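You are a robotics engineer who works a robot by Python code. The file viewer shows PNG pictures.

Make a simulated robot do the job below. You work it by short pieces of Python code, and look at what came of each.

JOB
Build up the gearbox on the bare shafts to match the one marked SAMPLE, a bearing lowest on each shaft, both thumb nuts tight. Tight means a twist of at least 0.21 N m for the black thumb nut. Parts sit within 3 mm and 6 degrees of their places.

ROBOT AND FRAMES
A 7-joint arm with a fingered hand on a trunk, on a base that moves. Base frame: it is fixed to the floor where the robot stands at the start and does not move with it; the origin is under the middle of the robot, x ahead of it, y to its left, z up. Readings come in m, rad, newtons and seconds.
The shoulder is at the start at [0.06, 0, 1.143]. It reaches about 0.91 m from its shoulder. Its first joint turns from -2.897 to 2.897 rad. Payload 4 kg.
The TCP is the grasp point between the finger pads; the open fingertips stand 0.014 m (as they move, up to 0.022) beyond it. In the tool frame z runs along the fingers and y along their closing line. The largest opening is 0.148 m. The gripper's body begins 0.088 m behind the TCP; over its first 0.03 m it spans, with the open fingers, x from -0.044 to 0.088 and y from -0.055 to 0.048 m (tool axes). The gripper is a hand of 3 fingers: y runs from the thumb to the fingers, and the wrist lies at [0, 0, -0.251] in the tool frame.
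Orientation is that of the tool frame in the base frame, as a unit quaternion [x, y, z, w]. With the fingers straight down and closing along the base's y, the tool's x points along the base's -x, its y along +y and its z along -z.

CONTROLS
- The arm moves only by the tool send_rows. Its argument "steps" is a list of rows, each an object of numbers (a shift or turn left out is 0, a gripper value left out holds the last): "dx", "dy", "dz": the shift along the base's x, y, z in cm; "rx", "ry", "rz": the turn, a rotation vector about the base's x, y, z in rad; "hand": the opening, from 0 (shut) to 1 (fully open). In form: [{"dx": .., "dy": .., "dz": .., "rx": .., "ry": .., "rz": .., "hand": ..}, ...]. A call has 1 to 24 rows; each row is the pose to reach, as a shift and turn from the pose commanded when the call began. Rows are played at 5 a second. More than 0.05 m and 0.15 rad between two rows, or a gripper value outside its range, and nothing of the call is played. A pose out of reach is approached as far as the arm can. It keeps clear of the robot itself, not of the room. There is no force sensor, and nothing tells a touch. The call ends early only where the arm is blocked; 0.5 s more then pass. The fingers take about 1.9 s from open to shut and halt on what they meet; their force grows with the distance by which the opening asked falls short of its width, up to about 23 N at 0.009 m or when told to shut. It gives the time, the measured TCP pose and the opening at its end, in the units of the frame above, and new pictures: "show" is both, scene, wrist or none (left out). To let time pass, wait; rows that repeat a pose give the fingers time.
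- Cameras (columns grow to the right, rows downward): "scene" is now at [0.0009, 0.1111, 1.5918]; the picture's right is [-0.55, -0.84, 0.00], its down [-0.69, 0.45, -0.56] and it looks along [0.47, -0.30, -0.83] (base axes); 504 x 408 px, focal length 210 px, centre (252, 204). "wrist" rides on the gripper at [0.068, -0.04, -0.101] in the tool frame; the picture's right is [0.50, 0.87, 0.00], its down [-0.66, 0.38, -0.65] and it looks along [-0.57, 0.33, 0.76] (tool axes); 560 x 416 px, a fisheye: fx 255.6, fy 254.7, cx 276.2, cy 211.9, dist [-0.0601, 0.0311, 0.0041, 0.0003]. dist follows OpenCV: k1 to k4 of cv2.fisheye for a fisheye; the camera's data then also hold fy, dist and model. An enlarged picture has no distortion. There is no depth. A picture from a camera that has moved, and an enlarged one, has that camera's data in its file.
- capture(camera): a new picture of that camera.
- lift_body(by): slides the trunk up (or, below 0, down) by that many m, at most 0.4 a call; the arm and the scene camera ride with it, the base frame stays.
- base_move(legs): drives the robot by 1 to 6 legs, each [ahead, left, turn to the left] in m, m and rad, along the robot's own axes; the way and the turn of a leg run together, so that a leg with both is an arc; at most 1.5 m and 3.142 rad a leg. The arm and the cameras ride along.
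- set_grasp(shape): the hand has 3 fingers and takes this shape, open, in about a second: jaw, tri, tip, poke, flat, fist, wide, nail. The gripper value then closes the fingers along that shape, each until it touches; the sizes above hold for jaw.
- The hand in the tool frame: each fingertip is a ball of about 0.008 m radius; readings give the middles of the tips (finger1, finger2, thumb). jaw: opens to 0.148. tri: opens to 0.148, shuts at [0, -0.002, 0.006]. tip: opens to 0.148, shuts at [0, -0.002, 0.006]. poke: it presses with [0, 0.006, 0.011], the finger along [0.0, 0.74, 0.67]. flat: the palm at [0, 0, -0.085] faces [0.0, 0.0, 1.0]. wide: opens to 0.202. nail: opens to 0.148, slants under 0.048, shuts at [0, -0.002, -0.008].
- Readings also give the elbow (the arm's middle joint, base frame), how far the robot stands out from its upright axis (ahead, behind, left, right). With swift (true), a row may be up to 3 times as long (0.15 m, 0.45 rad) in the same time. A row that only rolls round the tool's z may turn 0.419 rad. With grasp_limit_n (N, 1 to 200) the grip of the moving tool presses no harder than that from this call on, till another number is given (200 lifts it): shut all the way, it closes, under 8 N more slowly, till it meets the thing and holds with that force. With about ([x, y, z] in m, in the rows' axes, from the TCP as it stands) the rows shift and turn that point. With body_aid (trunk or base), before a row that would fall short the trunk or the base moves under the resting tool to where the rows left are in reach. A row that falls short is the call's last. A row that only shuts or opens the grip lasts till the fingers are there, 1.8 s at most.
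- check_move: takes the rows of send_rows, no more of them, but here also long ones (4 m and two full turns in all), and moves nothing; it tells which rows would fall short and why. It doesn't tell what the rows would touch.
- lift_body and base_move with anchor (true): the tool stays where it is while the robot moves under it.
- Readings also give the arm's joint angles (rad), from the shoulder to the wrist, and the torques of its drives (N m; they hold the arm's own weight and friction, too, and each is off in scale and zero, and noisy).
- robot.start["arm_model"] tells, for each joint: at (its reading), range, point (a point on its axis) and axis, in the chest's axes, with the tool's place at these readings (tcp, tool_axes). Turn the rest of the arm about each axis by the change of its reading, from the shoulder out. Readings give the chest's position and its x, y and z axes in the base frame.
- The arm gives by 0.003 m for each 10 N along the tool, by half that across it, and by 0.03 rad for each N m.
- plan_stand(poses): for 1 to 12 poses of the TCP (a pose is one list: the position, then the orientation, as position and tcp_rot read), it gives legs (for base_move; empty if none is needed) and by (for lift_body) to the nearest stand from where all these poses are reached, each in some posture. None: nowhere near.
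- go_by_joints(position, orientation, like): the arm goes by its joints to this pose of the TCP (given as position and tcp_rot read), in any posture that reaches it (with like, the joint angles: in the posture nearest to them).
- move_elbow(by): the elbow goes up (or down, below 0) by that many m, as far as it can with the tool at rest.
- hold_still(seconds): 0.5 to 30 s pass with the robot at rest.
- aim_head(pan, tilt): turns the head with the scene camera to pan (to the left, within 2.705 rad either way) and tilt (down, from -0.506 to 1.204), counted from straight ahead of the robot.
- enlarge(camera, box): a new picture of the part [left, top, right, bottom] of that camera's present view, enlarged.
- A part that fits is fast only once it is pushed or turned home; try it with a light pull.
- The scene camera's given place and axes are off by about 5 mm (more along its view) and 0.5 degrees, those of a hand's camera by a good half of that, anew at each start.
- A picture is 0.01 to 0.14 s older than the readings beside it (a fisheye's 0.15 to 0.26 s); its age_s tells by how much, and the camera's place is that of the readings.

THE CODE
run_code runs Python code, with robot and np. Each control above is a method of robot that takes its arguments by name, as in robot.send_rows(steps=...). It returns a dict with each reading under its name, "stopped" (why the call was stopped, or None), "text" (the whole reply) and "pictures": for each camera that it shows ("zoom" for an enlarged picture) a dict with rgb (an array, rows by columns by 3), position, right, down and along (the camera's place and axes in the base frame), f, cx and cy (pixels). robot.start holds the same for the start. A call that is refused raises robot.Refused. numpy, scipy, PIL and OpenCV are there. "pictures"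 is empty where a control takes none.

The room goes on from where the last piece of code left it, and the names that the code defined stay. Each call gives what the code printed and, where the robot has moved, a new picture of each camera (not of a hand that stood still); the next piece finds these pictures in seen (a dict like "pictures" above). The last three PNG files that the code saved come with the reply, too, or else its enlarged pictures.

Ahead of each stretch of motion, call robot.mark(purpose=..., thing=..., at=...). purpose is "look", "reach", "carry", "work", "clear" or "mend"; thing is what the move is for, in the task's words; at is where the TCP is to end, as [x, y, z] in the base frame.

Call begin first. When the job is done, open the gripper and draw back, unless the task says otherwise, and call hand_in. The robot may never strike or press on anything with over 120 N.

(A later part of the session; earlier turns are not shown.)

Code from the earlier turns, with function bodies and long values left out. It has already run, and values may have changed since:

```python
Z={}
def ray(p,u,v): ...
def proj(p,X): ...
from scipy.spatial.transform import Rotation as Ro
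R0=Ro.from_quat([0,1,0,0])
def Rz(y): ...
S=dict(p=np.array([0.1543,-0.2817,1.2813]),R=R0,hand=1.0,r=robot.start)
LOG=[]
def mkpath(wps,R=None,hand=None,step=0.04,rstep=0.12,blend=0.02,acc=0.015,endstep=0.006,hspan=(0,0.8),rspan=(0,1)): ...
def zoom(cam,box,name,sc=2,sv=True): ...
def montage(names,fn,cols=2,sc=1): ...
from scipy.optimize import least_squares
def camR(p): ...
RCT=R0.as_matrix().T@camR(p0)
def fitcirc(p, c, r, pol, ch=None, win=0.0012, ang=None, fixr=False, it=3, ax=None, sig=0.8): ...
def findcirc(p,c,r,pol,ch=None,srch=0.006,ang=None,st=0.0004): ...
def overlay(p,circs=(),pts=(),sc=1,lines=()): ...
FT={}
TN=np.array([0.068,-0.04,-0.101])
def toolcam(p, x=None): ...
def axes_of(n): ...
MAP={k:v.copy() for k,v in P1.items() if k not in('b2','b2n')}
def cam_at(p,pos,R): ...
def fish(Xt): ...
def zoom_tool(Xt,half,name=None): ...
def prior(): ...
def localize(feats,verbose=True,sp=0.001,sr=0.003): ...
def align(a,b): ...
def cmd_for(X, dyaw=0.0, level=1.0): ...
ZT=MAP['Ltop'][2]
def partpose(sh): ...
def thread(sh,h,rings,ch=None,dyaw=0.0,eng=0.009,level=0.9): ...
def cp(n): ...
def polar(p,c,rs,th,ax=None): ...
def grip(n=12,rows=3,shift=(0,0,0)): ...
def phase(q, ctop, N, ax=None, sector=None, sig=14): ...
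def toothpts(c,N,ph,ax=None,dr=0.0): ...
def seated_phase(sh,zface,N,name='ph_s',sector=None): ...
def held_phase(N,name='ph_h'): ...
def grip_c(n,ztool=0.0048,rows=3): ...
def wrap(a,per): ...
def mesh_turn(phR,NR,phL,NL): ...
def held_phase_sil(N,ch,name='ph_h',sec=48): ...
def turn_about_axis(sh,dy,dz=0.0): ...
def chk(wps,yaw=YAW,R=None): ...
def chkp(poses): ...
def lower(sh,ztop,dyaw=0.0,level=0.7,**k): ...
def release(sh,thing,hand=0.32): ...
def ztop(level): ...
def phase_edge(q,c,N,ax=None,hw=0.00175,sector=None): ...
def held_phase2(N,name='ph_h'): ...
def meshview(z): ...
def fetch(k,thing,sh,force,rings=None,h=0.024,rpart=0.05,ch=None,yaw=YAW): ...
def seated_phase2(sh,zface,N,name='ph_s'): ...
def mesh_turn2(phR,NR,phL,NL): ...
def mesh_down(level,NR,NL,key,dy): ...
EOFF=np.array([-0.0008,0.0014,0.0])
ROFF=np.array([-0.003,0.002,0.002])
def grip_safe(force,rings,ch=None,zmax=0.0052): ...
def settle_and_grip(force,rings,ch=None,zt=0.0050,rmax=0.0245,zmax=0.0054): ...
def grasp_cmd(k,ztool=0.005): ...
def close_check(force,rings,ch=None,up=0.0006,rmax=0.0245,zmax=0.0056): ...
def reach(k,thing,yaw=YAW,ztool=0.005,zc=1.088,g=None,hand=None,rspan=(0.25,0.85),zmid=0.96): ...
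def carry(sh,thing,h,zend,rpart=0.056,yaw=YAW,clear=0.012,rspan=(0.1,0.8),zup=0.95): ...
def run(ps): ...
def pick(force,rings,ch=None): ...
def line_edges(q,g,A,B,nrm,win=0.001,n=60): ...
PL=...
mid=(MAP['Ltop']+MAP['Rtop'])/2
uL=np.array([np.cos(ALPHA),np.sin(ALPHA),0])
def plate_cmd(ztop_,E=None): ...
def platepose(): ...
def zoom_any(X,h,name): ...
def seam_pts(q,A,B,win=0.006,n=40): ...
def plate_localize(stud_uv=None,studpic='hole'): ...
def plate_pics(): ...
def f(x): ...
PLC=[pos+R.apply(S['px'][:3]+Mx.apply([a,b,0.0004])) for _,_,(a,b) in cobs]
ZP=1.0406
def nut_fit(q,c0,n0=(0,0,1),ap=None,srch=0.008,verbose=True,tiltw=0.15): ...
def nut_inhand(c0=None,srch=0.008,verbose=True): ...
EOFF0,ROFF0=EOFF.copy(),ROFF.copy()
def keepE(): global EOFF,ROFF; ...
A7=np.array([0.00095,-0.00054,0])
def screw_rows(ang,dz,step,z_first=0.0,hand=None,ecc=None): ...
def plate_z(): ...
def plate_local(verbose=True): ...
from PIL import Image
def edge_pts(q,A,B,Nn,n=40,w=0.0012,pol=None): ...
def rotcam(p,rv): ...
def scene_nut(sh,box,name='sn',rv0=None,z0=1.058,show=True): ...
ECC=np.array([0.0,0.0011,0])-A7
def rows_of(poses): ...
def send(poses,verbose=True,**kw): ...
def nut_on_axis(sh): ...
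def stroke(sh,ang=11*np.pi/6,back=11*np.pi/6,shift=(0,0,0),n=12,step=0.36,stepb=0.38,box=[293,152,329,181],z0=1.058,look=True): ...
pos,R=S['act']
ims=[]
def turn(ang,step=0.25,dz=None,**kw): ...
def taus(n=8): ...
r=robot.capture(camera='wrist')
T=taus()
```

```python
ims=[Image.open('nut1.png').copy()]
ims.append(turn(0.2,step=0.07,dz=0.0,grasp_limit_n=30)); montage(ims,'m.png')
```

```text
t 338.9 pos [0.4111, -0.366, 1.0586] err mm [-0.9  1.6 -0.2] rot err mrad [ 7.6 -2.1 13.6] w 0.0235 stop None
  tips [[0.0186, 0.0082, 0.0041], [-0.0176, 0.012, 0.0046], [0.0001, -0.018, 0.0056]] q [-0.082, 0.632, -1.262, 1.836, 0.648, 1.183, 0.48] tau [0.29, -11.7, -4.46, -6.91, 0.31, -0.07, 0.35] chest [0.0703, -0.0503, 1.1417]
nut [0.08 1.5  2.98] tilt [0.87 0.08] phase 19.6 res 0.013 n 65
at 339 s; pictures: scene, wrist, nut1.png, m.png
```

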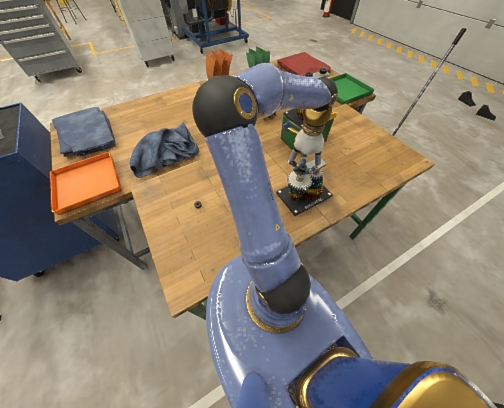

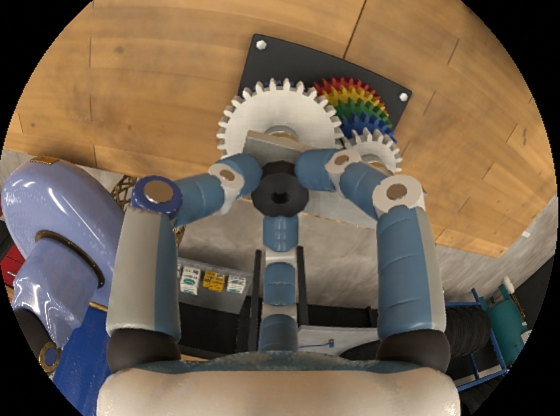

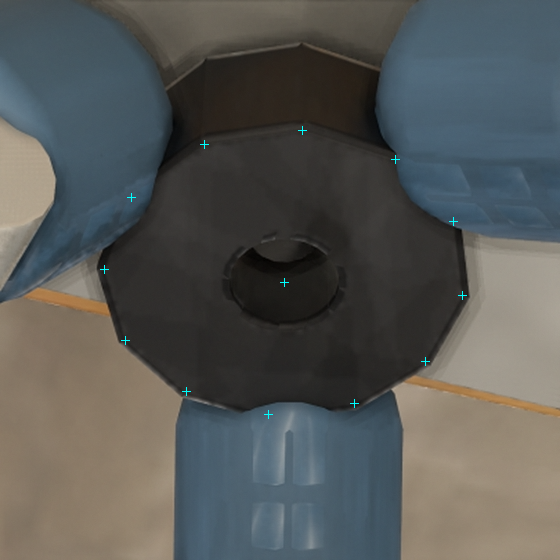

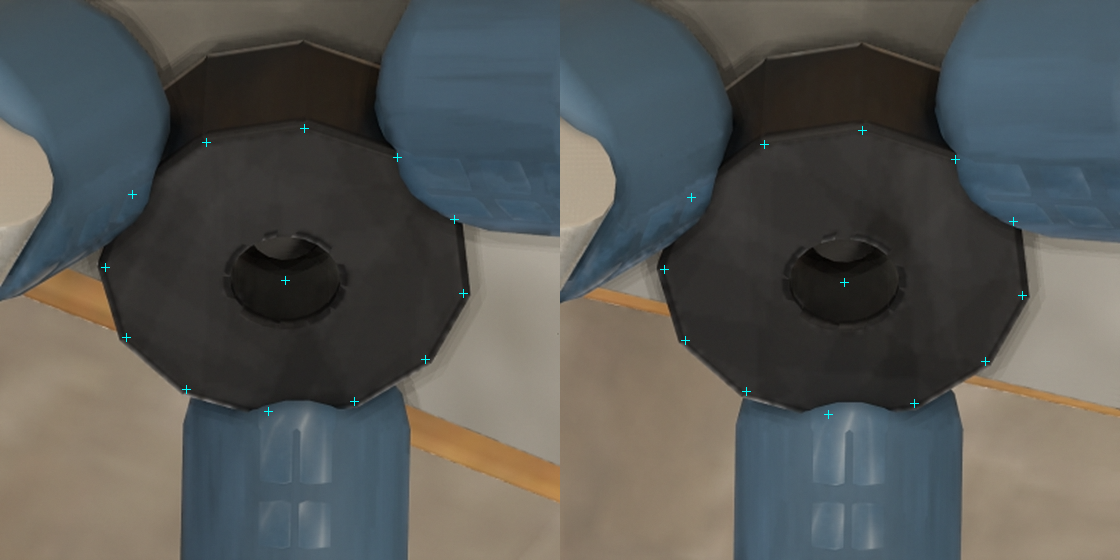

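```python
ims.append(turn(0.15,step=0.06,dz=0.0)); montage(ims[1:],'m.png')
X,q=scene_nut('Ltop',[293,152,329,181],z0=1.0565)
```

```text
t 340.0 pos [0.4103, -0.3685, 1.0587] err mm [-1.9 -0.6 -0.1] rot err mrad [ 8.1 -4.9 21.1] w 0.024 stop None
  tips [[0.0168, 0.0082, 0.0051], [-0.0176, 0.012, 0.0046], [0.0001, -0.018, 0.0056]] q [-0.091, 0.653, -1.288, 1.836, 0.674, 1.199, 0.602] tau [0.81, -10.9, -4.94, -5.74, -0.19, 0.49, 0.52] chest [0.0706, -0.0505, 1.1418]
nut [-0.01  1.51  3.03] tilt [0.96 0.15] phase 18.6 res 0.015 n 61
scene: nut top z 1.0569 side mm [0.48 0.38] r 4.39 q 0.7083333333333334 inl 165
at 340 s; pictures: scene, wrist, nut1.png, m.png, sn.png
```

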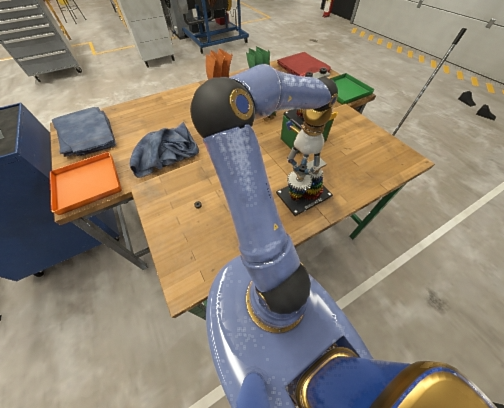

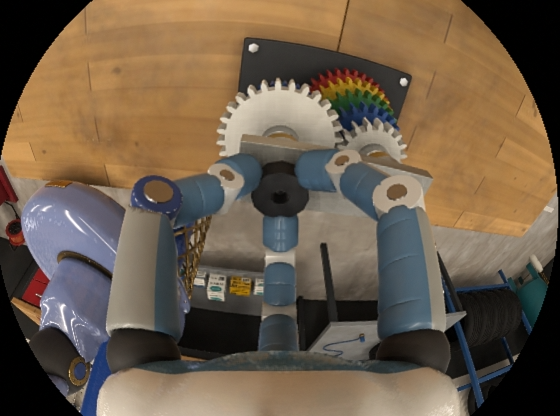

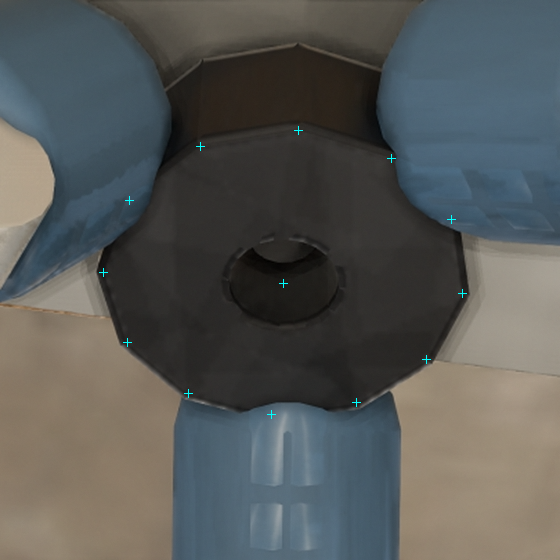

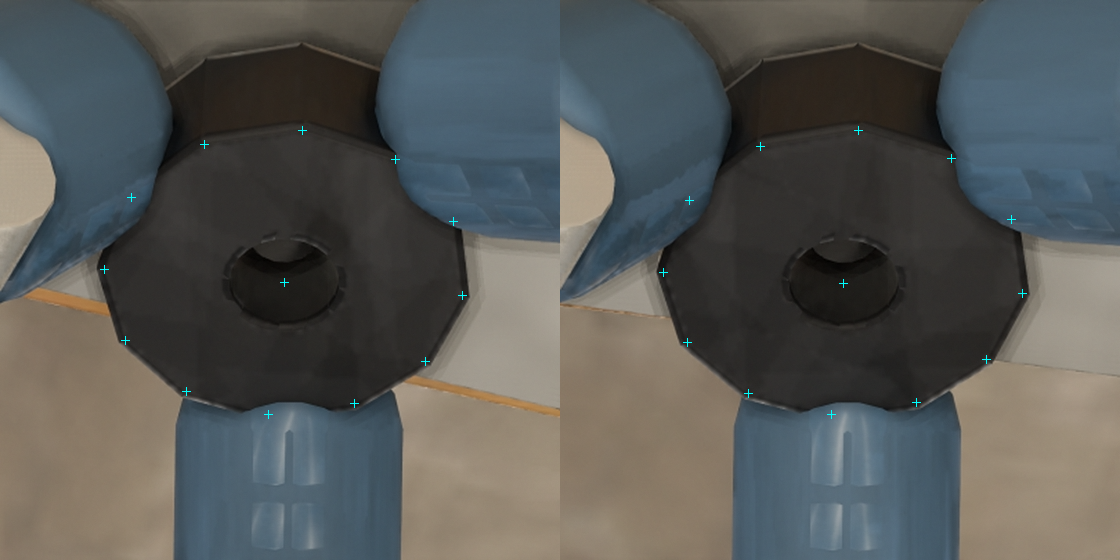

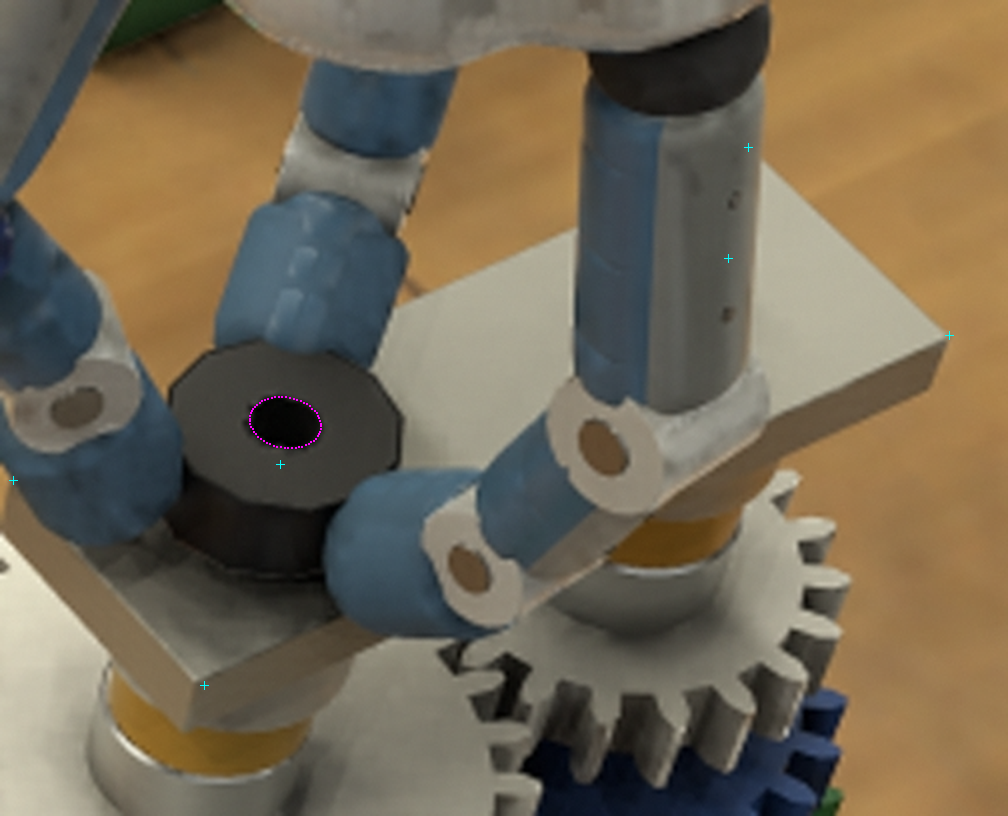

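```python
print(EOFF,ROFF,EOFF0,ROFF0)
yaw_now=(S['R']*R0.inv()).as_rotvec(); print(yaw_now,S['p'])
p=zoom('scene',[178,188,218,220],'n2s')
```

```text
[-0.00026144  0.00315247 -0.00048191] [-0.0043261  -0.00393314 -0.00010142] [-0.0008  0.0014  0.    ] [-0.003  0.002  0.002]
[1.50349473e-02 1.24453584e-03 2.67265831e+00] [ 0.41221279 -0.36785154  1.05883648]
at 340 s; pictures: n2s.png
```

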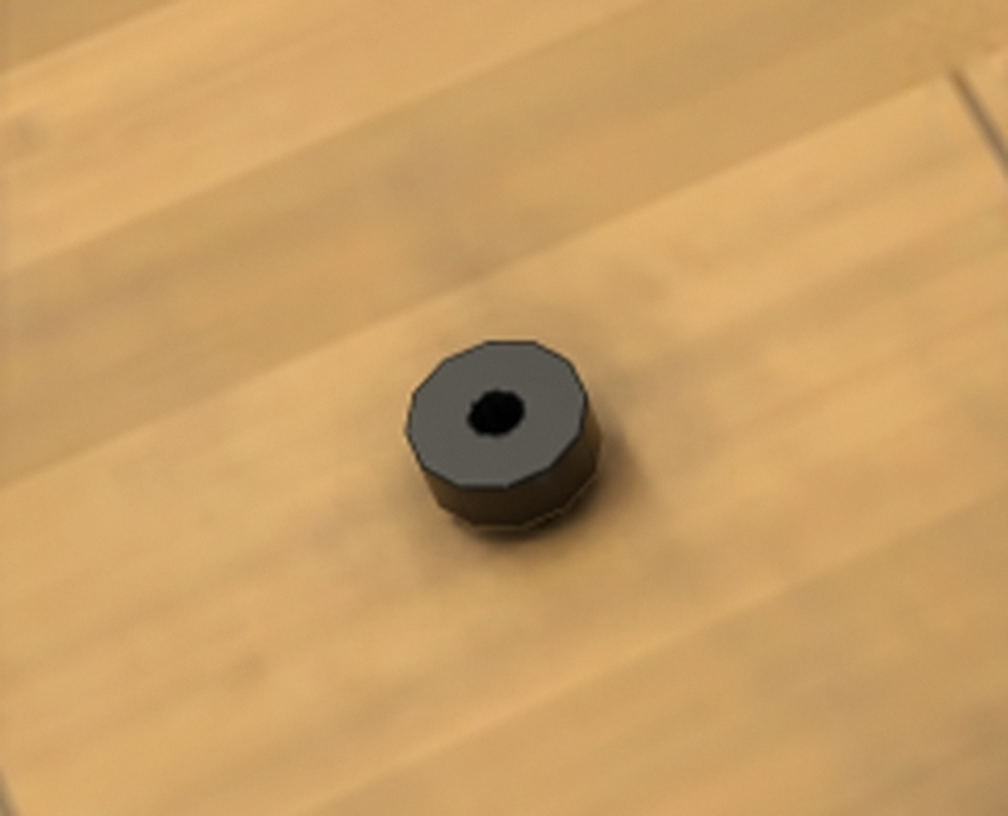

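```python
g=grasp_cmd('n2',0.0305); Y2=-1.6
c=chk([[S['p'][0],S['p'][1],1.095],g,g-[0,0,0.028]],yaw=Y2); print(c)
if 'every row' in c:
    robot.mark(purpose='clear',thing='thumb nut',at=[0.412,-0.368,1.09])
    send([(S['p'],S['R'],0.32)])
    reach('n2','second thumb nut',yaw=Y2,g=g,zc=1.088,rspan=(0.04,0.92),zmid=0.95)
    im=nut_inhand(np.array([0,0,0.0305])); im.save('nut1.png')
```

```text
every row is in reach | 
t 342.0 pos [0.4099, -0.368, 1.0587] err mm [-2.3 -0.1 -0.1] rot err mrad [ 6.5 -2.5  4.6] w 0.0471 stop None
  tips [[0.027, 0.0156, 0.0058], [-0.0264, 0.0164, 0.0058], [-0.0007, -0.0316, 0.0061]] q [-0.093, 0.654, -1.292, 1.838, 0.675, 1.201, 0.613] tau [0.31, -10.78, -4.01, -6.07, 0.0, -0.1, 0.05] chest [0.0703, -0.0502, 1.1417]
t 346.2 pos [0.6038, -0.012, 0.9057] err mm [-2.   0.6  2.3] rot err mrad [-2.7  5.7 -1.9] w 0.0471 stop None
  tips [[0.027, 0.0156, 0.0058], [-0.0264, 0.0164, 0.0058], [-0.0007, -0.0316, 0.0061]] q [-0.539, 0.794, -0.627, 1.751, 0.613, 0.808, -0.358] tau [0.48, -16.18, -2.9, -5.36, -0.04, -0.15, 0.05] chest [0.0703, -0.05, 1.1422]
nut [-0.53 -0.25 31.34] tilt [ 0.35 -0.09] phase 2.5 res 0.014 n 100
at 346 s; pictures: scene, wrist, nut1.png
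```

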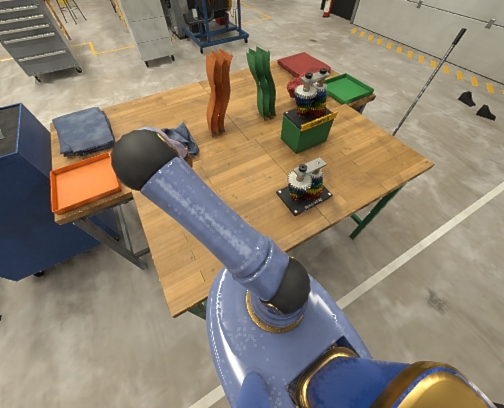

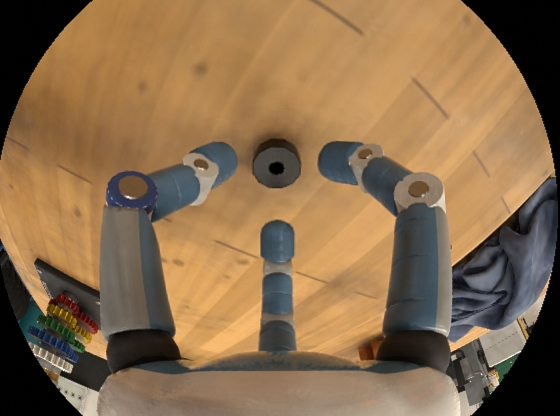

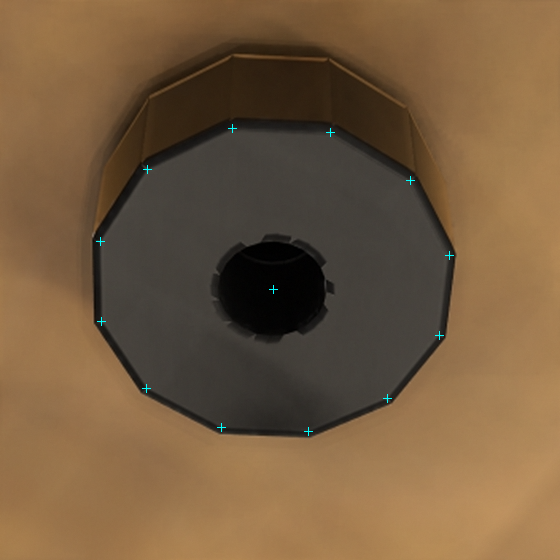

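```python
Ra=Ro.from_quat(S['r']['tcp_rot'])
d=Ra.apply(S['c']-S['n']*0.0275-np.array([0,0.0011,0])); g=S['p']+np.array([d[0],d[1],-0.0275]); print(d,g)
robot.mark(purpose='reach',thing='second thumb nut',at=g.tolist())
ps=mkpath([g+[0,0,0.0005]],R=Rz(-0.035)*S['R'],endstep=0.002,acc=0.008,rspan=(0,0.7))+[(g,Rz(-0.035)*S['R'],None)]
send(ps)
im=nut_inhand(np.array([0,0.001,0.003]),srch=0.004); im.save('nut1.png')
```

```text
[-0.00134943 -0.00066591 -0.00383279] [ 0.60443781 -0.0132357   0.87590689]
t 347.4 pos [0.6046, -0.0121, 0.8757] err mm [ 0.2  1.1 -0.2] rot err mrad [-4.   7.2  4.8] w 0.0471 stop None
  tips [[0.027, 0.0156, 0.0058], [-0.0264, 0.0164, 0.0058], [-0.0007, -0.0316, 0.0061]] q [-0.515, 0.845, -0.592, 1.756, 0.649, 0.756, -0.354] tau [0.35, -15.61, -2.83, -5.44, -0.05, 0.0, 0.06] chest [0.0704, -0.05, 1.1422]
nut [0.16 1.43 2.35] tilt [0.72 0.42] phase 0.6 res 0.014 n 105
at 347 s; pictures: scene, wrist, nut1.png
```

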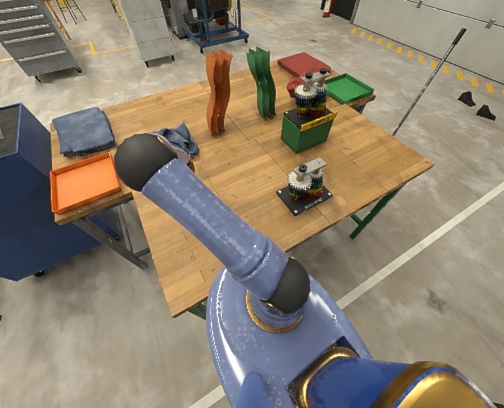

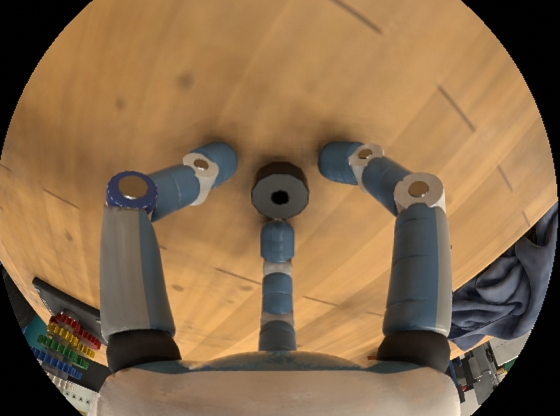

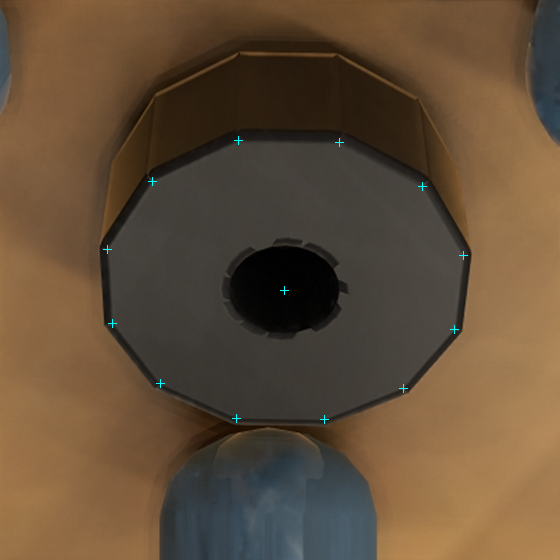

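```python
c=chk([S['p']+[0,0,0.08],[0.43,-0.33,1.105],[0.405,-0.442,1.097],[0.405,-0.442,1.06]],yaw=0.10); print(c)
if 'every row' in c:
    send([(S['p'],S['R'],0.0)]*3,grasp_limit_n=12)
    im=nut_inhand(np.array([0,0.001,0.0025]),srch=0.004)
    assert S['r']['gripper_width']>0.02 and abs(S['c'][2]-0.0025)<0.002
    carry('Rtop','second thumb nut',0.016,1.06,rpart=0.02,yaw=0.10,clear=0.026,rspan=(0.08,0.9))
    im=nut_inhand(np.array([0,0.001,0.0025]),srch=0.004)
    localize(['Rtop','bolt1','bolt2','bolt3']); partpose('Rtop')
    pos,R=S['act']
    montage([im]+[overlay(cam_at(Z['loc_'+k],pos,R),circs=[(MAP[k],FT[k]['r'])]) for k in ['Rtop','bolt1','bolt2']],'m.png')
```

```text
every row is in reach | 
t 349.2 pos [0.6046, -0.0121, 0.8758] err mm [ 0.2  1.1 -0.1] rot err mrad [-4.   7.2  4.8] w 0.0252 stop None
  tips [[0.0177, 0.0101, 0.0047], [-0.0174, 0.0104, 0.0049], [0.0, -0.0195, 0.0044]] q [-0.515, 0.845, -0.592, 1.756, 0.649, 0.756, -0.354] tau [0.35, -16.07, -2.97, -5.34, -0.04, -0.05, 0.07] chest [0.0703, -0.0501, 1.1422]
nut [0.43 0.71 1.36] tilt [0.88 0.67] phase 0.6 res 0.016 n 107
t 353.6 pos [0.4057, -0.4432, 1.0966] err mm [-0.2 -0.2 -0.7] rot err mrad [-3.9 -2.2  4. ] w 0.0253 stop None
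  tips [[0.0177, 0.0101, 0.0047], [-0.0174, 0.0104, 0.0049], [0.0, -0.0195, 0.0044]] q [0.489, 0.475, -0.651, 1.553, 0.302, 1.211, -2.868] tau [0.07, -13.89, -1.91, -7.12, -0.16, -0.16, 0.1] chest [0.0703, -0.0504, 1.1413]
nut [0.38 0.91 1.2 ] tilt [0.41 0.04] phase 0.4 res 0.017 n 102
Rtop 0.02; bolt1 0.09; bolt2 0.16; 
 actual-cmd mm [-0.03  2.91  0.83] mrad [-3.6 -2.   4.1] sd [0.31 0.23 0.52 1.11 1.57 1.67]
part top - axis mm [ 0.26 -0.04] z 1.0969 tilt [0.3  0.21]
at 354 s; pictures: scene, wrist, m.png
```

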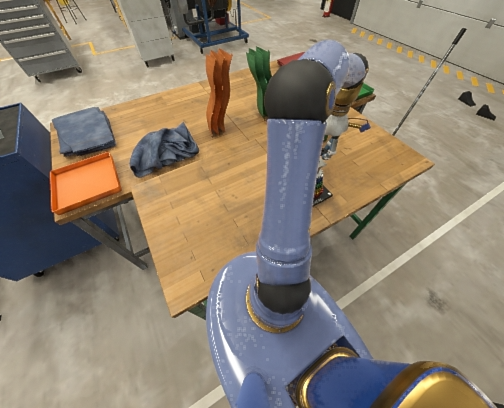

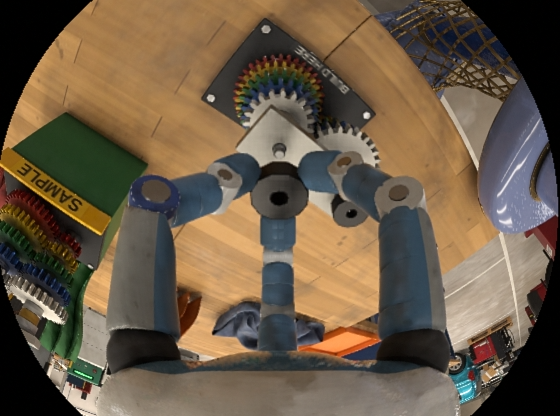

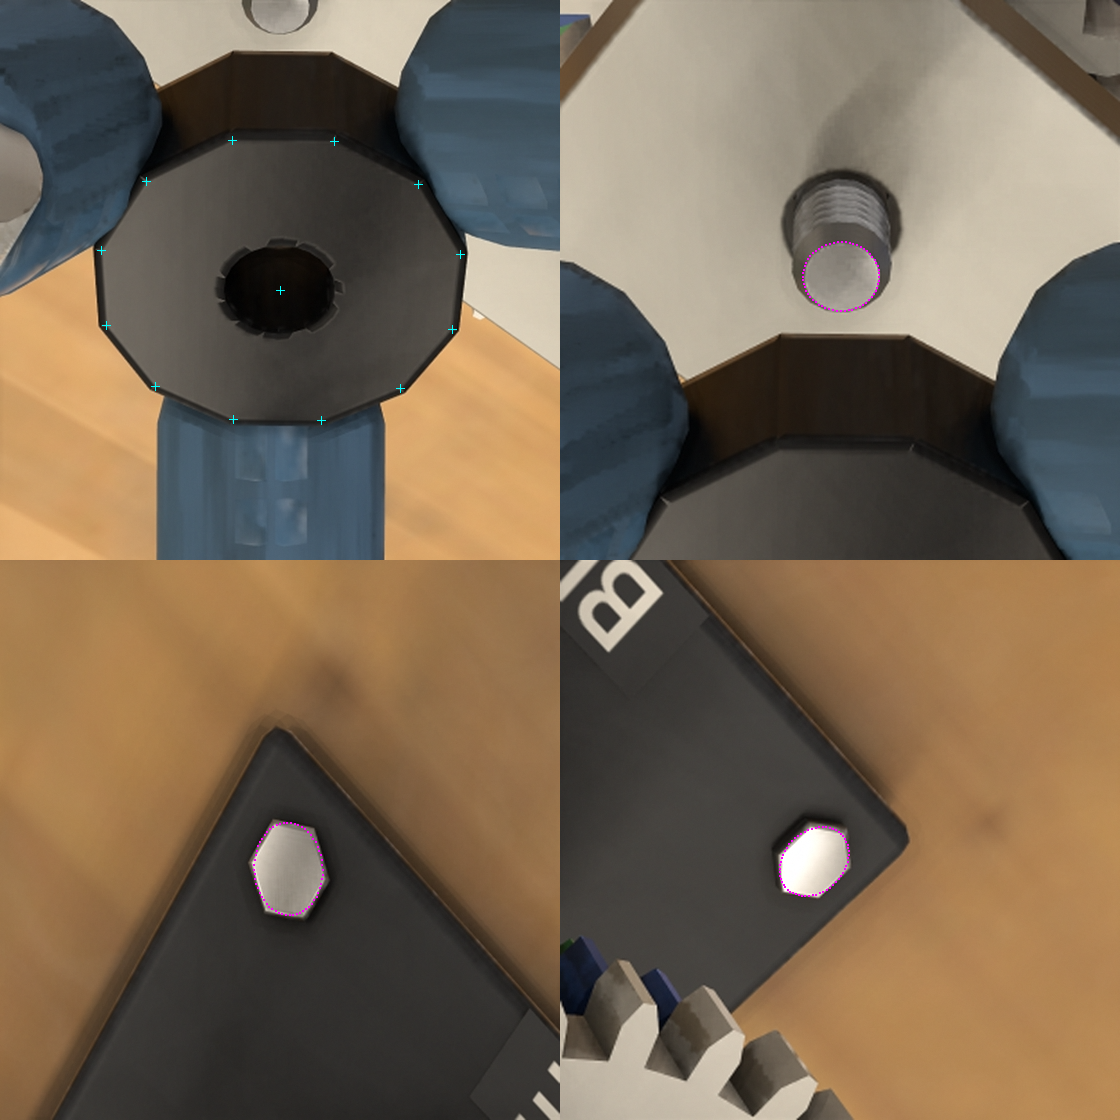

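```python
keepE()
MAP['LN']=np.r_[MAP['Ltop'][:2],1.0566]; FT['LN']=dict(r=0.0043,pol=1,ch=None)
pc,Rc=cmd_for([*MAP['Rtop'][:2],ZT+0.0185]); print(pc)
ps=mkpath([pc+[0,0,0.0004]],R=Rc,endstep=0.002,acc=0.008,rspan=(0,0.7))+[(pc,Rc,None)]
send(ps)
im=nut_inhand(np.array([0,0.001,0.002]),srch=0.004)
localize(['bolt1','bolt2','LN']); partpose('Rtop')
pos,R=S['act']
montage([im]+[overlay(cam_at(Z['loc_'+k],pos,R),circs=[(MAP[k],FT[k]['r'])]) for k in ['LN','bolt1','bolt2']],'m.png')
```

```text
[ 0.40566416 -0.44295679  1.06868778]
t 355.0 pos [0.4037, -0.442, 1.0679] err mm [-2.   1.  -0.8] rot err mrad [-3.3 -0.8  2. ] w 0.0253 stop None
  tips [[0.0177, 0.0101, 0.0047], [-0.0174, 0.0104, 0.0049], [0.0, -0.0195, 0.0044]] q [0.504, 0.499, -0.628, 1.604, 0.323, 1.141, -2.885] tau [0.3, -13.25, -1.47, -7.3, 0.01, -0.06, 0.04] chest [0.0703, -0.0502, 1.1413]
nut [0.43 0.9  1.13] tilt [ 0.38 -0.02] phase 0.4 res 0.016 n 104
bolt1 0.05; bolt2 0.09; 
 actual-cmd mm [-1.32  1.81 -0.32] mrad [-6.5 -0.5  4.1] sd [0.56 0.62 0.57 2.97 2.83 1.46]
part top - axis mm [-1.34 -1.12] z 1.0672 tilt [0.05 0.22]
at 355 s; pictures: scene, wrist, m.png
```

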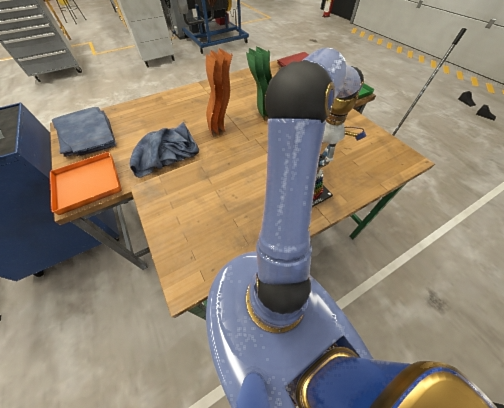

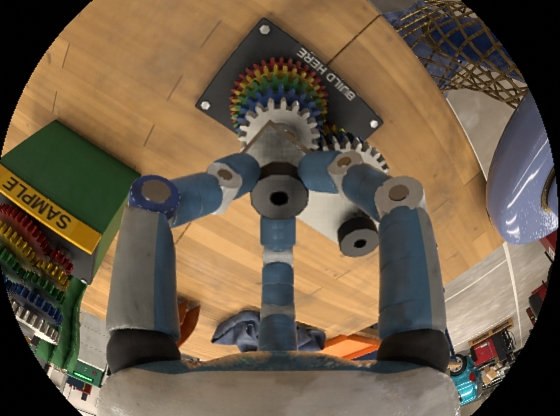

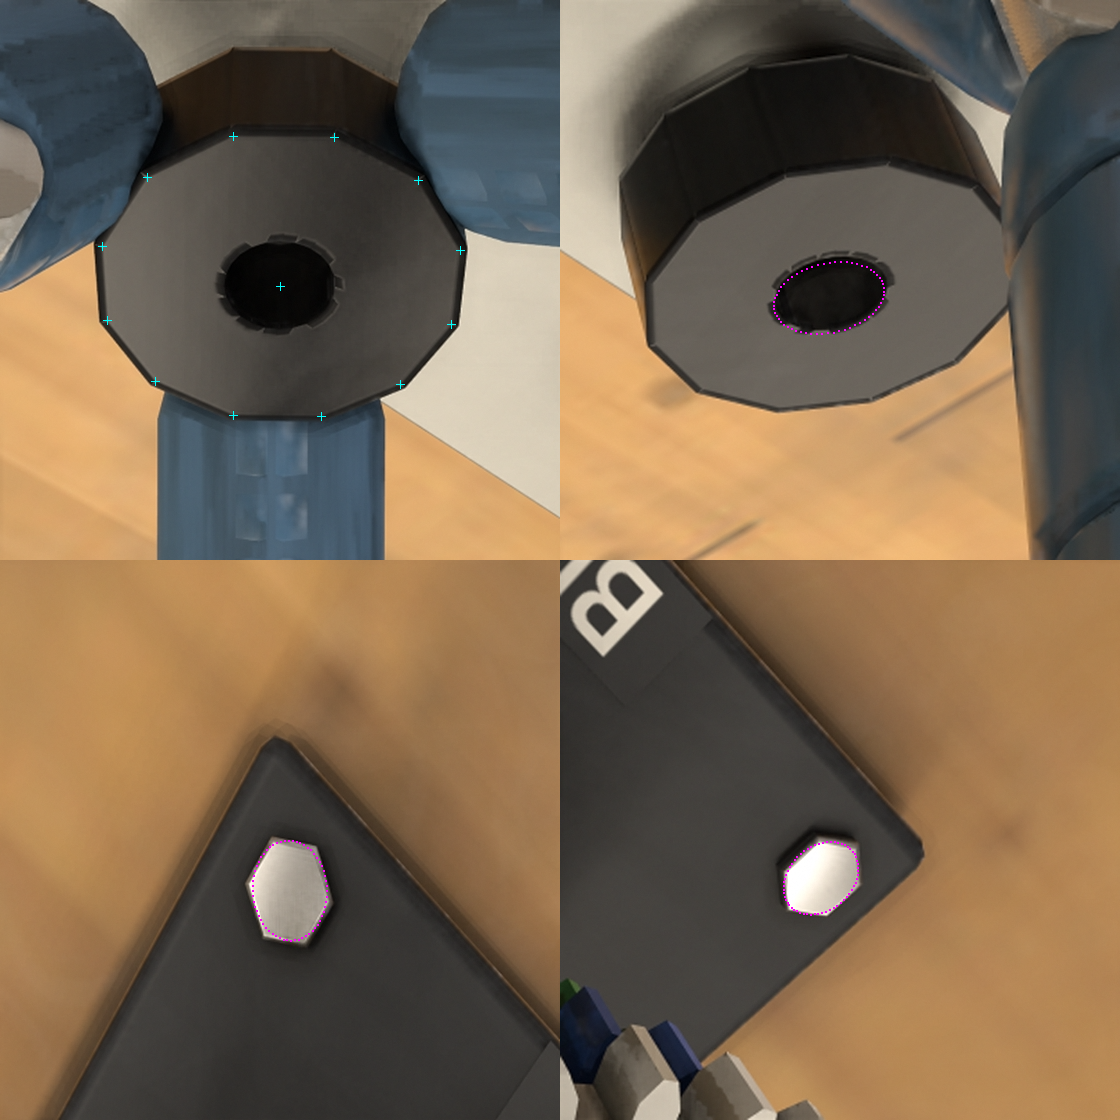

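```python
def localize2(feats,sp=0.001,sr=0.003):
    # as localize, with the left nut's outline as a near landmark
    pos,R=prior(); obs=[]
    for k in feats:
        p=zoom_tool(R.inv().apply(MAP[k]-pos),FT[k]['r']*1.3+0.008,'loc_'+k)
        if p is None: continue
        q=cam_at(p,pos,R); f=FT[k]
        c=findcirc(q,MAP[k],f['r'],f['pol'],f['ch'],srch=0.004); c,r,res,qq=fitcirc(q,c,f['r'],f['pol'],f['ch'],win=0.0008)
        if qq>0.42 and abs(r/f['r']-1)<0.06: obs.append((k,p,proj(q,c)))
    c0=R.inv().apply(MAP['LN']-pos); p=zoom_tool(c0,0.021,'loc_LN'); c,n,ph,im=nut_fit(toolcam(p),c0,srch=0.004); obs.append(('LN',p,proj(toolcam(p),c)))
    def f(x,det=False):
        res=[]
        for k,p,uv in obs:
            o,d=ray(cam_at(p,pos+x[:3],Ro.from_rotvec(x[3:])*R),*uv); e=MAP[k]-o; dist=np.linalg.norm(e); e=e-d*(e@d)
            res+=list(e/(0.00005+0.0005*dist+(0.00015 if k=='LN' else 0)))
            if det: print(k,round(np.linalg.norm(e)*1e3,2),end='; ')
        return np.r_[res,x[:3]/sp,x[3:]/sr]
    s=least_squares(f,np.zeros(6),loss='soft_l1',f_scale=2,x_scale=1e-3); x=s.x
    A=(pos+x[:3],Ro.from_rotvec(x[3:])*R); f(x,True)
    print('\n actual-cmd mm',((A[0]-S['p'])*1e3).round(2),'mrad',((A[1]*S['R'].inv()).as_rotvec()*1e3).round(1),'sd',(np.sqrt(np.diag(np.linalg.inv(s.jac.T@s.jac)))*1e3).round(2))
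    print(' left nut by size - map',((A[0]+A[1].apply(c)-MAP['LN'])*1e3).round(2))
    S['act']=A; S['E']=(A[0]-S['p'],A[1]*S['R'].inv()); return im
im=localize2(['bolt1','bolt2'],sp=0.0015); partpose('Rtop')
pos,R=S['act']; pp=zoom_tool(R.inv().apply(PLC[2]-pos),0.02,'pe')
montage([im,overlay(cam_at(pp,pos,R),pts=[np.r_[mid[:2],ZP]+uL*a*PL+np.array([-uL[1],uL[0],0])*b*0.02 for a in(1,-1) for b in(1,-1)])],'m.png')
```

```text
nut [-12.96  74.29  13.24] tilt [0.23 0.4 ] phase 19.1 res 0.011 n 102
bolt1 0.09; bolt2 0.2; LN 0.19; 
 actual-cmd mm [-1.17  1.8  -0.05] mrad [-6.7  0.2  3.9] sd [0.39 0.5  0.38 2.32 2.02 1.45]
 left nut by size - map [ 0.65  1.29 -1.41]
part top - axis mm [-1.18 -1.13] z 1.0675 tilt [0.09 0.24]
at 355 s; pictures: m.png
```

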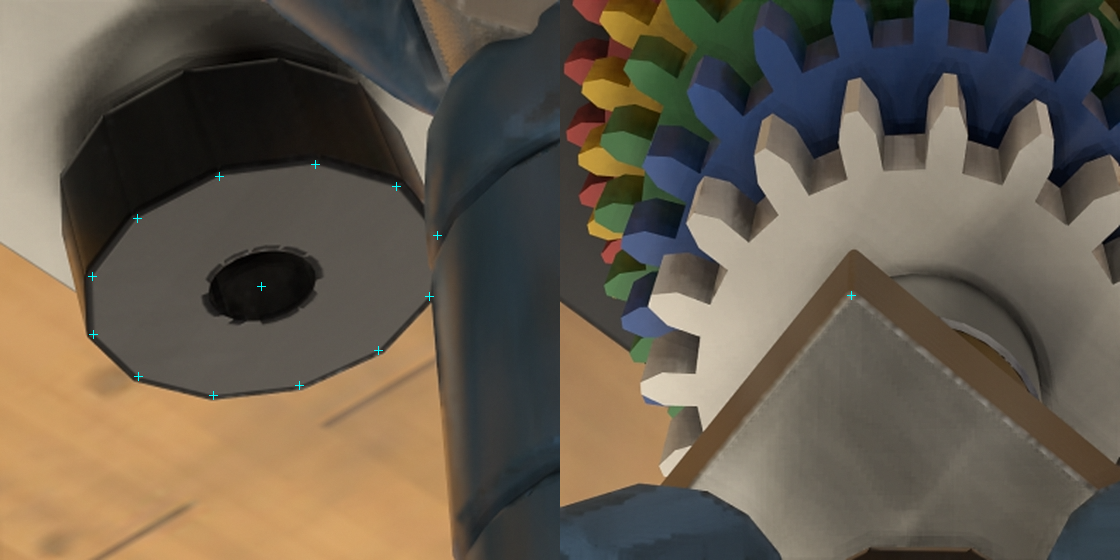

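```python
pc,Rc=cmd_for([MAP['Rtop'][0]-0.0002,MAP['Rtop'][1]-0.0002,1.0621],level=0.5); print(pc)
robot.mark(purpose='work',thing='second thumb nut',at=pc.tolist())
p0=S['p'].copy(); d=pc-p0
ps=[(p0+[d[0],d[1],-0.0006],Rc,None),(p0+[d[0],d[1],d[2]*0.4],Rc,None),(p0+[d[0],d[1],d[2]*0.72],Rc,None),(pc+[0,0,0.0003],Rc,None),(pc,Rc,None)]
send(ps)
im=nut_inhand(np.array([0,0.001,0.0015]),srch=0.004)
im2=localize2(['bolt1','bolt2'],sp=0.0015); partpose('Rtop'); montage([im,im2],'m.png')
print([l for l in S['r']['text'].split('\n') if 'allow' in l], S['p'])
```

```text
[ 0.40664482 -0.44203068  1.06328353]
t 356.0 pos [0.406, -0.4419, 1.0654] err mm [-0.6  0.1  2.1] rot err mrad [-5.4  0.   4. ] w 0.0257 stop None
  tips [[0.0177, 0.0101, 0.0047], [-0.0174, 0.0104, 0.0049], [0.0, -0.0195, 0.0044]] q [0.504, 0.503, -0.625, 1.611, 0.326, 1.129, -2.885] tau [0.45, -13.25, -1.78, -6.55, -0.16, 0.02, 0.07] chest [0.0702, -0.0502, 1.1413]
nut [0.46 0.92 0.87] tilt [-0.08 -0.09] phase 0.4 res 0.021 n 102
nut [-11.9   73.34   9.67] tilt [0.63 0.02] phase 18.9 res 0.013 n 93
bolt1 0.03; bolt2 0.05; LN 0.07; 
 actual-cmd mm [-0.76  2.5   1.07] mrad [-4.9 -1.7  3.7] sd [0.35 0.46 0.35 2.11 1.89 1.42]
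 left nut by size - map [ 1.1   1.91 -1.83]
part top - axis mm [0.16 0.52] z 1.0635 tilt [-0.53  0.03]
["joints allow a turn about the tool's z of: [6.283, -0.175]"] [ 0.40664482 -0.44203068  1.06328353]
at 356 s; pictures: scene, wrist, m.png
```

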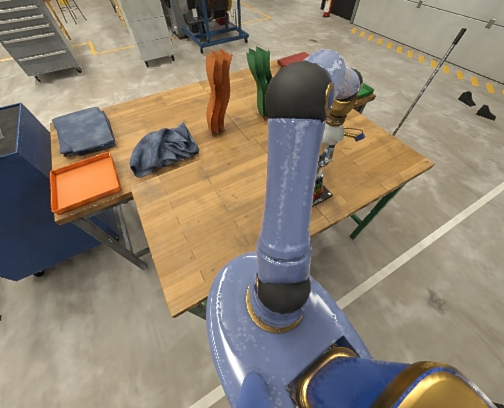

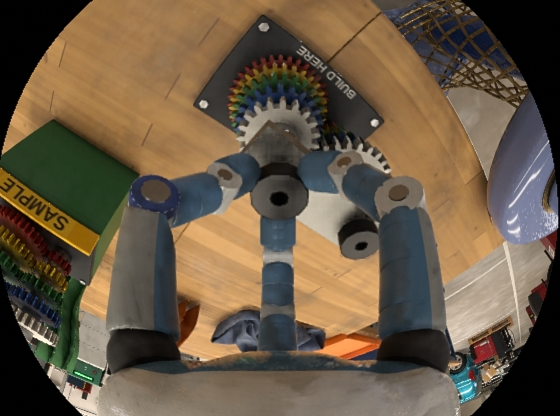

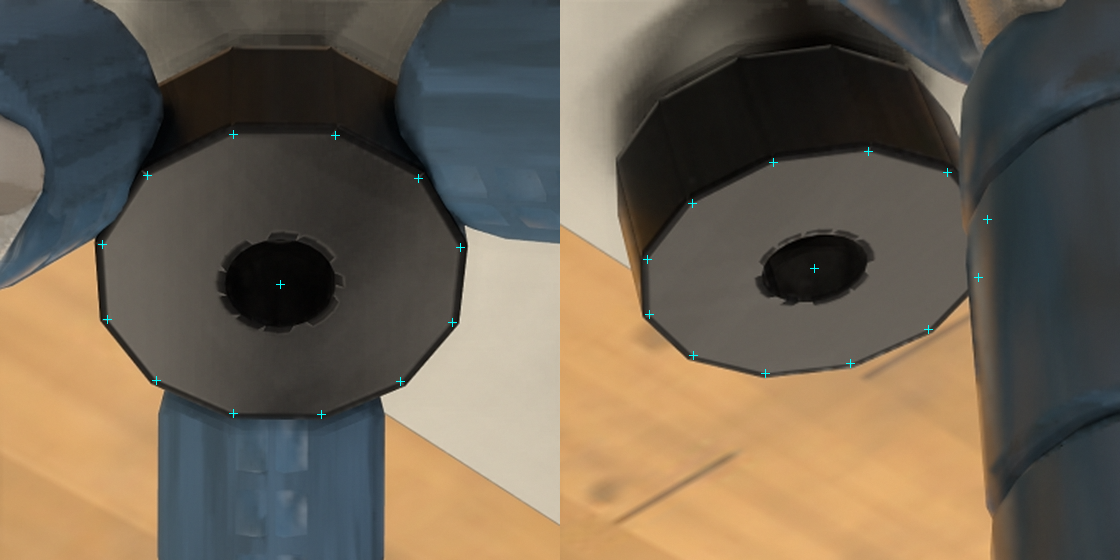

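```python
import cv2
K=np.array([[255.6,0,276.2],[0,254.7,211.9],[0,0,1]]); Dd=np.array([-0.0601,0.0311,0.0041,0.0003])
tc=toolcam(Z['inhand']); print(TN, RCT)
Mw=np.array([[0.50,0.87,0.0],[-0.66,0.38,-0.65],[-0.57,0.33,0.76]]).T
def wray(u,v):
    x=cv2.fisheye.undistortPoints(np.array([[[u,v]]],float),K,Dd)[0,0]; d=Mw@np.r_[x,1]; return np.array([0.068,-0.04,-0.101]),d/np.linalg.norm(d)
for name,az,pts in [('f1',30,dict(closed_d=(343,160),closed_m=(397,192),open_d=(365,152),open_m=(419,188))),('th',-90,dict(closed_d=(227,176),closed_m=(153,191),open_d=(201,165),open_m=(132,188)))]:
    u=np.array([np.cos(np.radians(az)),np.sin(np.radians(az)),0]); v=np.array([-u[1],u[0],0]); v*=np.sign(v@np.array([0.068,-0.04,0]))
    for k,px in pts.items():
        o,d=wray(*px); out=[]
        for w in(0.009,0.011):
            X=o+d*((w-o@v)/(d@v)); out.append((round(X@u*1e3,1),round(X[2]*1e3,1)))
        print(name,k,out)
```

```text
[ 0.068 -0.04  -0.101] [[ 5.00879887e-01 -6.54562182e-01 -5.66275276e-01]
 [ 8.65516804e-01  3.78799916e-01  3.27706096e-01]
 [ 1.00984259e-06 -6.54262159e-01  7.56267827e-01]]
f1 closed_d [(np.float64(37.8), np.float64(-6.6)), (np.float64(37.9), np.float64(-9.8))]
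f1 closed_m [(np.float64(50.8), np.float64(-38.3)), (np.float64(50.4), np.float64(-40.4))]
f1 open_d [(np.float64(48.2), np.float64(-7.9)), (np.float64(47.8), np.float64(-11.0))]
f1 open_m [(np.float64(58.3), np.float64(-40.8)), (np.float64(57.7), np.float64(-42.8))]
th closed_d [(np.float64(29.3), np.float64(-13.1)), (np.float64(29.7), np.float64(-16.1))]
th closed_m [(np.float64(52.7), np.float64(-38.8)), (np.float64(52.3), np.float64(-40.9))]
th open_d [(np.float64(41.2), np.float64(-13.4)), (np.float64(41.2), np.float64(-16.4))]
th open_m [(np.float64(59.7), np.float64(-41.5)), (np.float64(59.1), np.float64(-43.5))]
at 356 s; pictures: none, as the robot has not moved
```

```python
ECC=np.array([0.0003,0.001,0])-A7
ps=screw_rows(11*np.pi/6,-0.0009,0.27,hand=0.0,ecc=ECC); print(len(ps))
c=robot.check_move(steps=rows_of(ps))['text']; print(c)
if 'every row' in c:
    send(ps)
    im=nut_inhand(np.array([0,0.001,0.0015]),srch=0.004); im.save('nut1.png')
    p=zoom('scene',[295,146,333,177],'sn1'); print(S['p'])
```

```text
23
every row is in reach
fingertips at the last pose, as now bent (base frame): [[0.386, -0.444, 1.058], [0.414, -0.423, 1.058], [0.418, -0.457, 1.058]]
t 361.1 pos [0.4081, -0.4407, 1.0614] err mm [ 0.6  1.4 -1. ] rot err mrad [-2.3 -2.1  0.3] w 0.0251 stop None
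  tips [[0.0177, 0.0101, 0.0047], [-0.0166, 0.0099, 0.0059], [0.0, -0.0195, 0.0044]] q [0.112, 1.168, -1.658, 1.611, 1.168, 1.642, 2.335] tau [0.38, -15.43, -7.29, -4.59, 0.31, -0.09, 0.08] chest [0.0703, -0.0503, 1.1417]
nut [0.61 0.89 1.72] tilt [ 0.57 -0.01] phase 29.4 res 0.013 n 103
[ 0.40750945 -0.44206322  1.06238353]
at 361 s; pictures: scene, wrist, nut1.png, sn1.png
```

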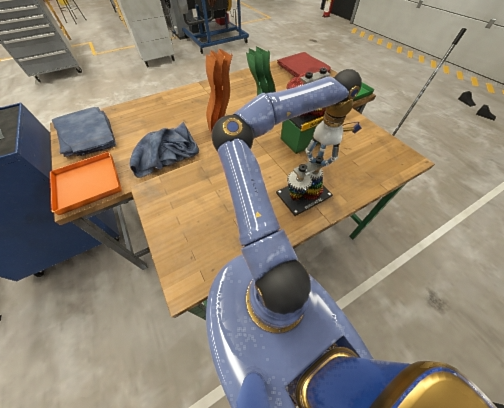

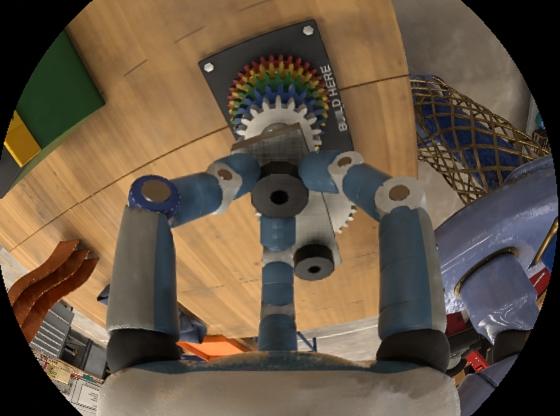

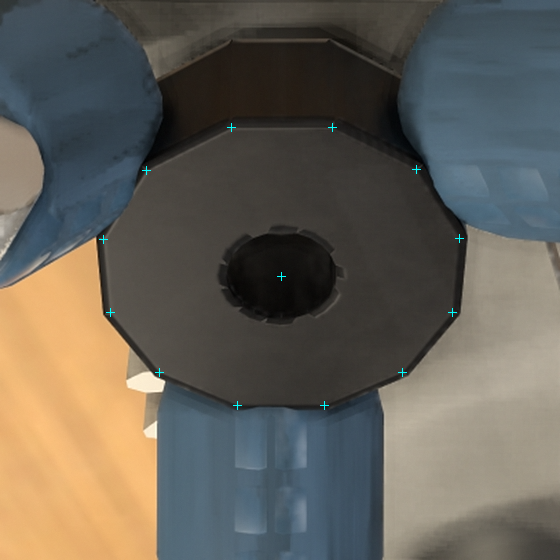

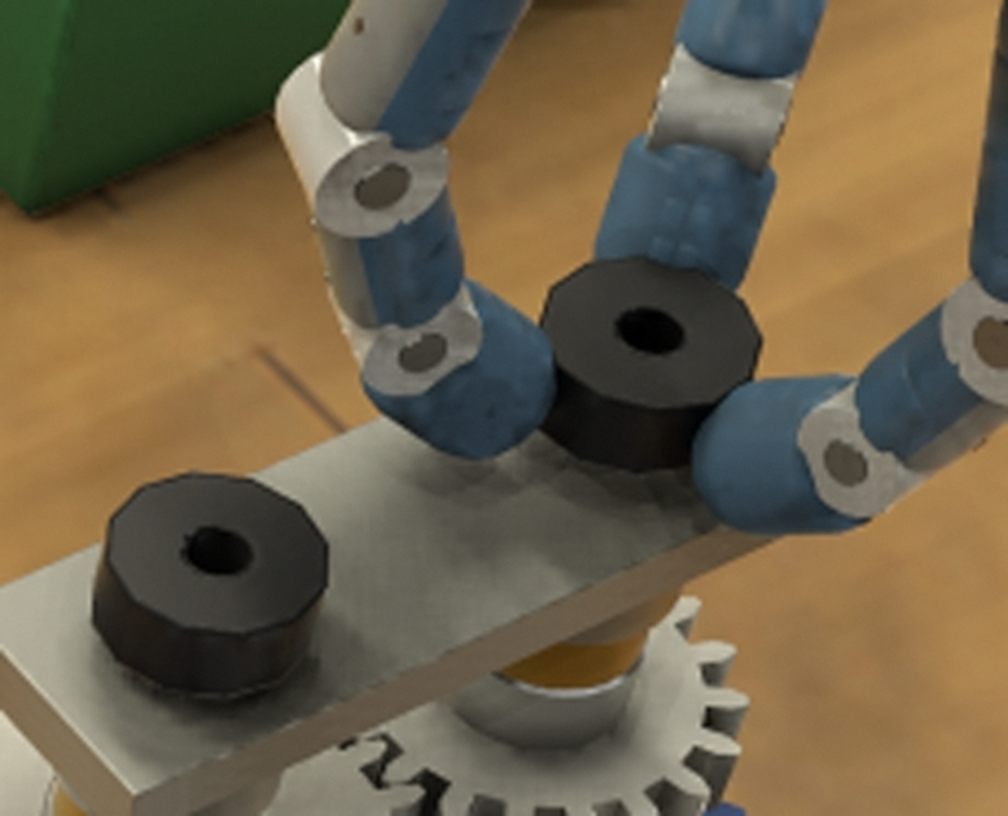

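```python
def scene_pair(z0=1.061,box=[295,146,333,177],show=True):
    p=zoom('scene',box,'sp',sv=False); q=rotcam(p,S['srv'])
    c=findcirc(q,MAP['LN'],0.0043,1,srch=0.004); c,r,res,qq=fitcirc(q,c,0.0043,1,win=0.001); uv=proj(q,c)
    s=least_squares(lambda x:proj(rotcam(p,x[0]*np.array(p['right'])+x[1]*np.array(p['down'])),MAP['LN'])-uv,[0,0],x_scale=1e-3)
    q=rotcam(p,s.x[0]*np.array(p['right'])+s.x[1]*np.array(p['down']))
    c=findcirc(q,np.r_[MAP['Rtop'][:2],z0],0.0043,1,srch=0.004); c,r2,res,q2=fitcirc(q,c,0.0043,1,win=0.001)
    o,d=ray(q,*proj(q,c)); t=((MAP['Rtop'][:2]-o[:2])@d[:2])/(d[:2]@d[:2]); X=o+d*t
    print('right nut above left mm',round((X[2]-MAP['LN'][2])*1e3,2),'side',((X-MAP['Rtop'])[:2]*1e3).round(2),'r',round(r*1e3,2),round(r2*1e3,2),qq,q2)
    if show: overlay(q,circs=[(MAP['LN'],r),(c,r2)],sc=2).save('sn.png')
    return X,q
X,q=scene_pair()
im2=localize2(['bolt1'],sp=0.002,sr=0.005); partpose('Rtop')
def ln_phase():
    pos,R=S['act']; c0=R.inv().apply(MAP['LN']-pos); p=zoom_tool(c0,0.021,'loc_LN'); c,n,ph,im=nut_fit(toolcam(p),c0,srch=0.004,verbose=False)
    ex,ey=axes_of(n); v=R.apply(np.cos(ph)*np.array(ex)+np.sin(ph)*np.array(ey)); print('left nut phase in base',round(np.degrees(np.arctan2(v[1],v[0]))%30,1)); return im
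ln_phase(); print('earlier', round((np.degrees(0.104+np.pi)-19.0)%30,1))
```

```text
right nut above left mm 4.83 side [0.12 0.08] r 4.37 4.46 0.6666666666666666 0.6833333333333333
nut [-46.02  57.58   7.07] tilt [0.56 0.08] phase 19.4 res 0.017 n 108
bolt1 0.03; LN 0.1; 
 actual-cmd mm [-0.97  3.6  -0.86] mrad [-3.4 -6.4  7.4] sd [0.46 0.85 0.48 4.51 3.63 4.29]
 left nut by size - map [ 0.69  2.46 -1.77]
part top - axis mm [0.37 1.08] z 1.0598 tilt [-0.05  0.08]
left nut phase in base 16.8
earlier 17.0
at 361 s; pictures: sn.png
```

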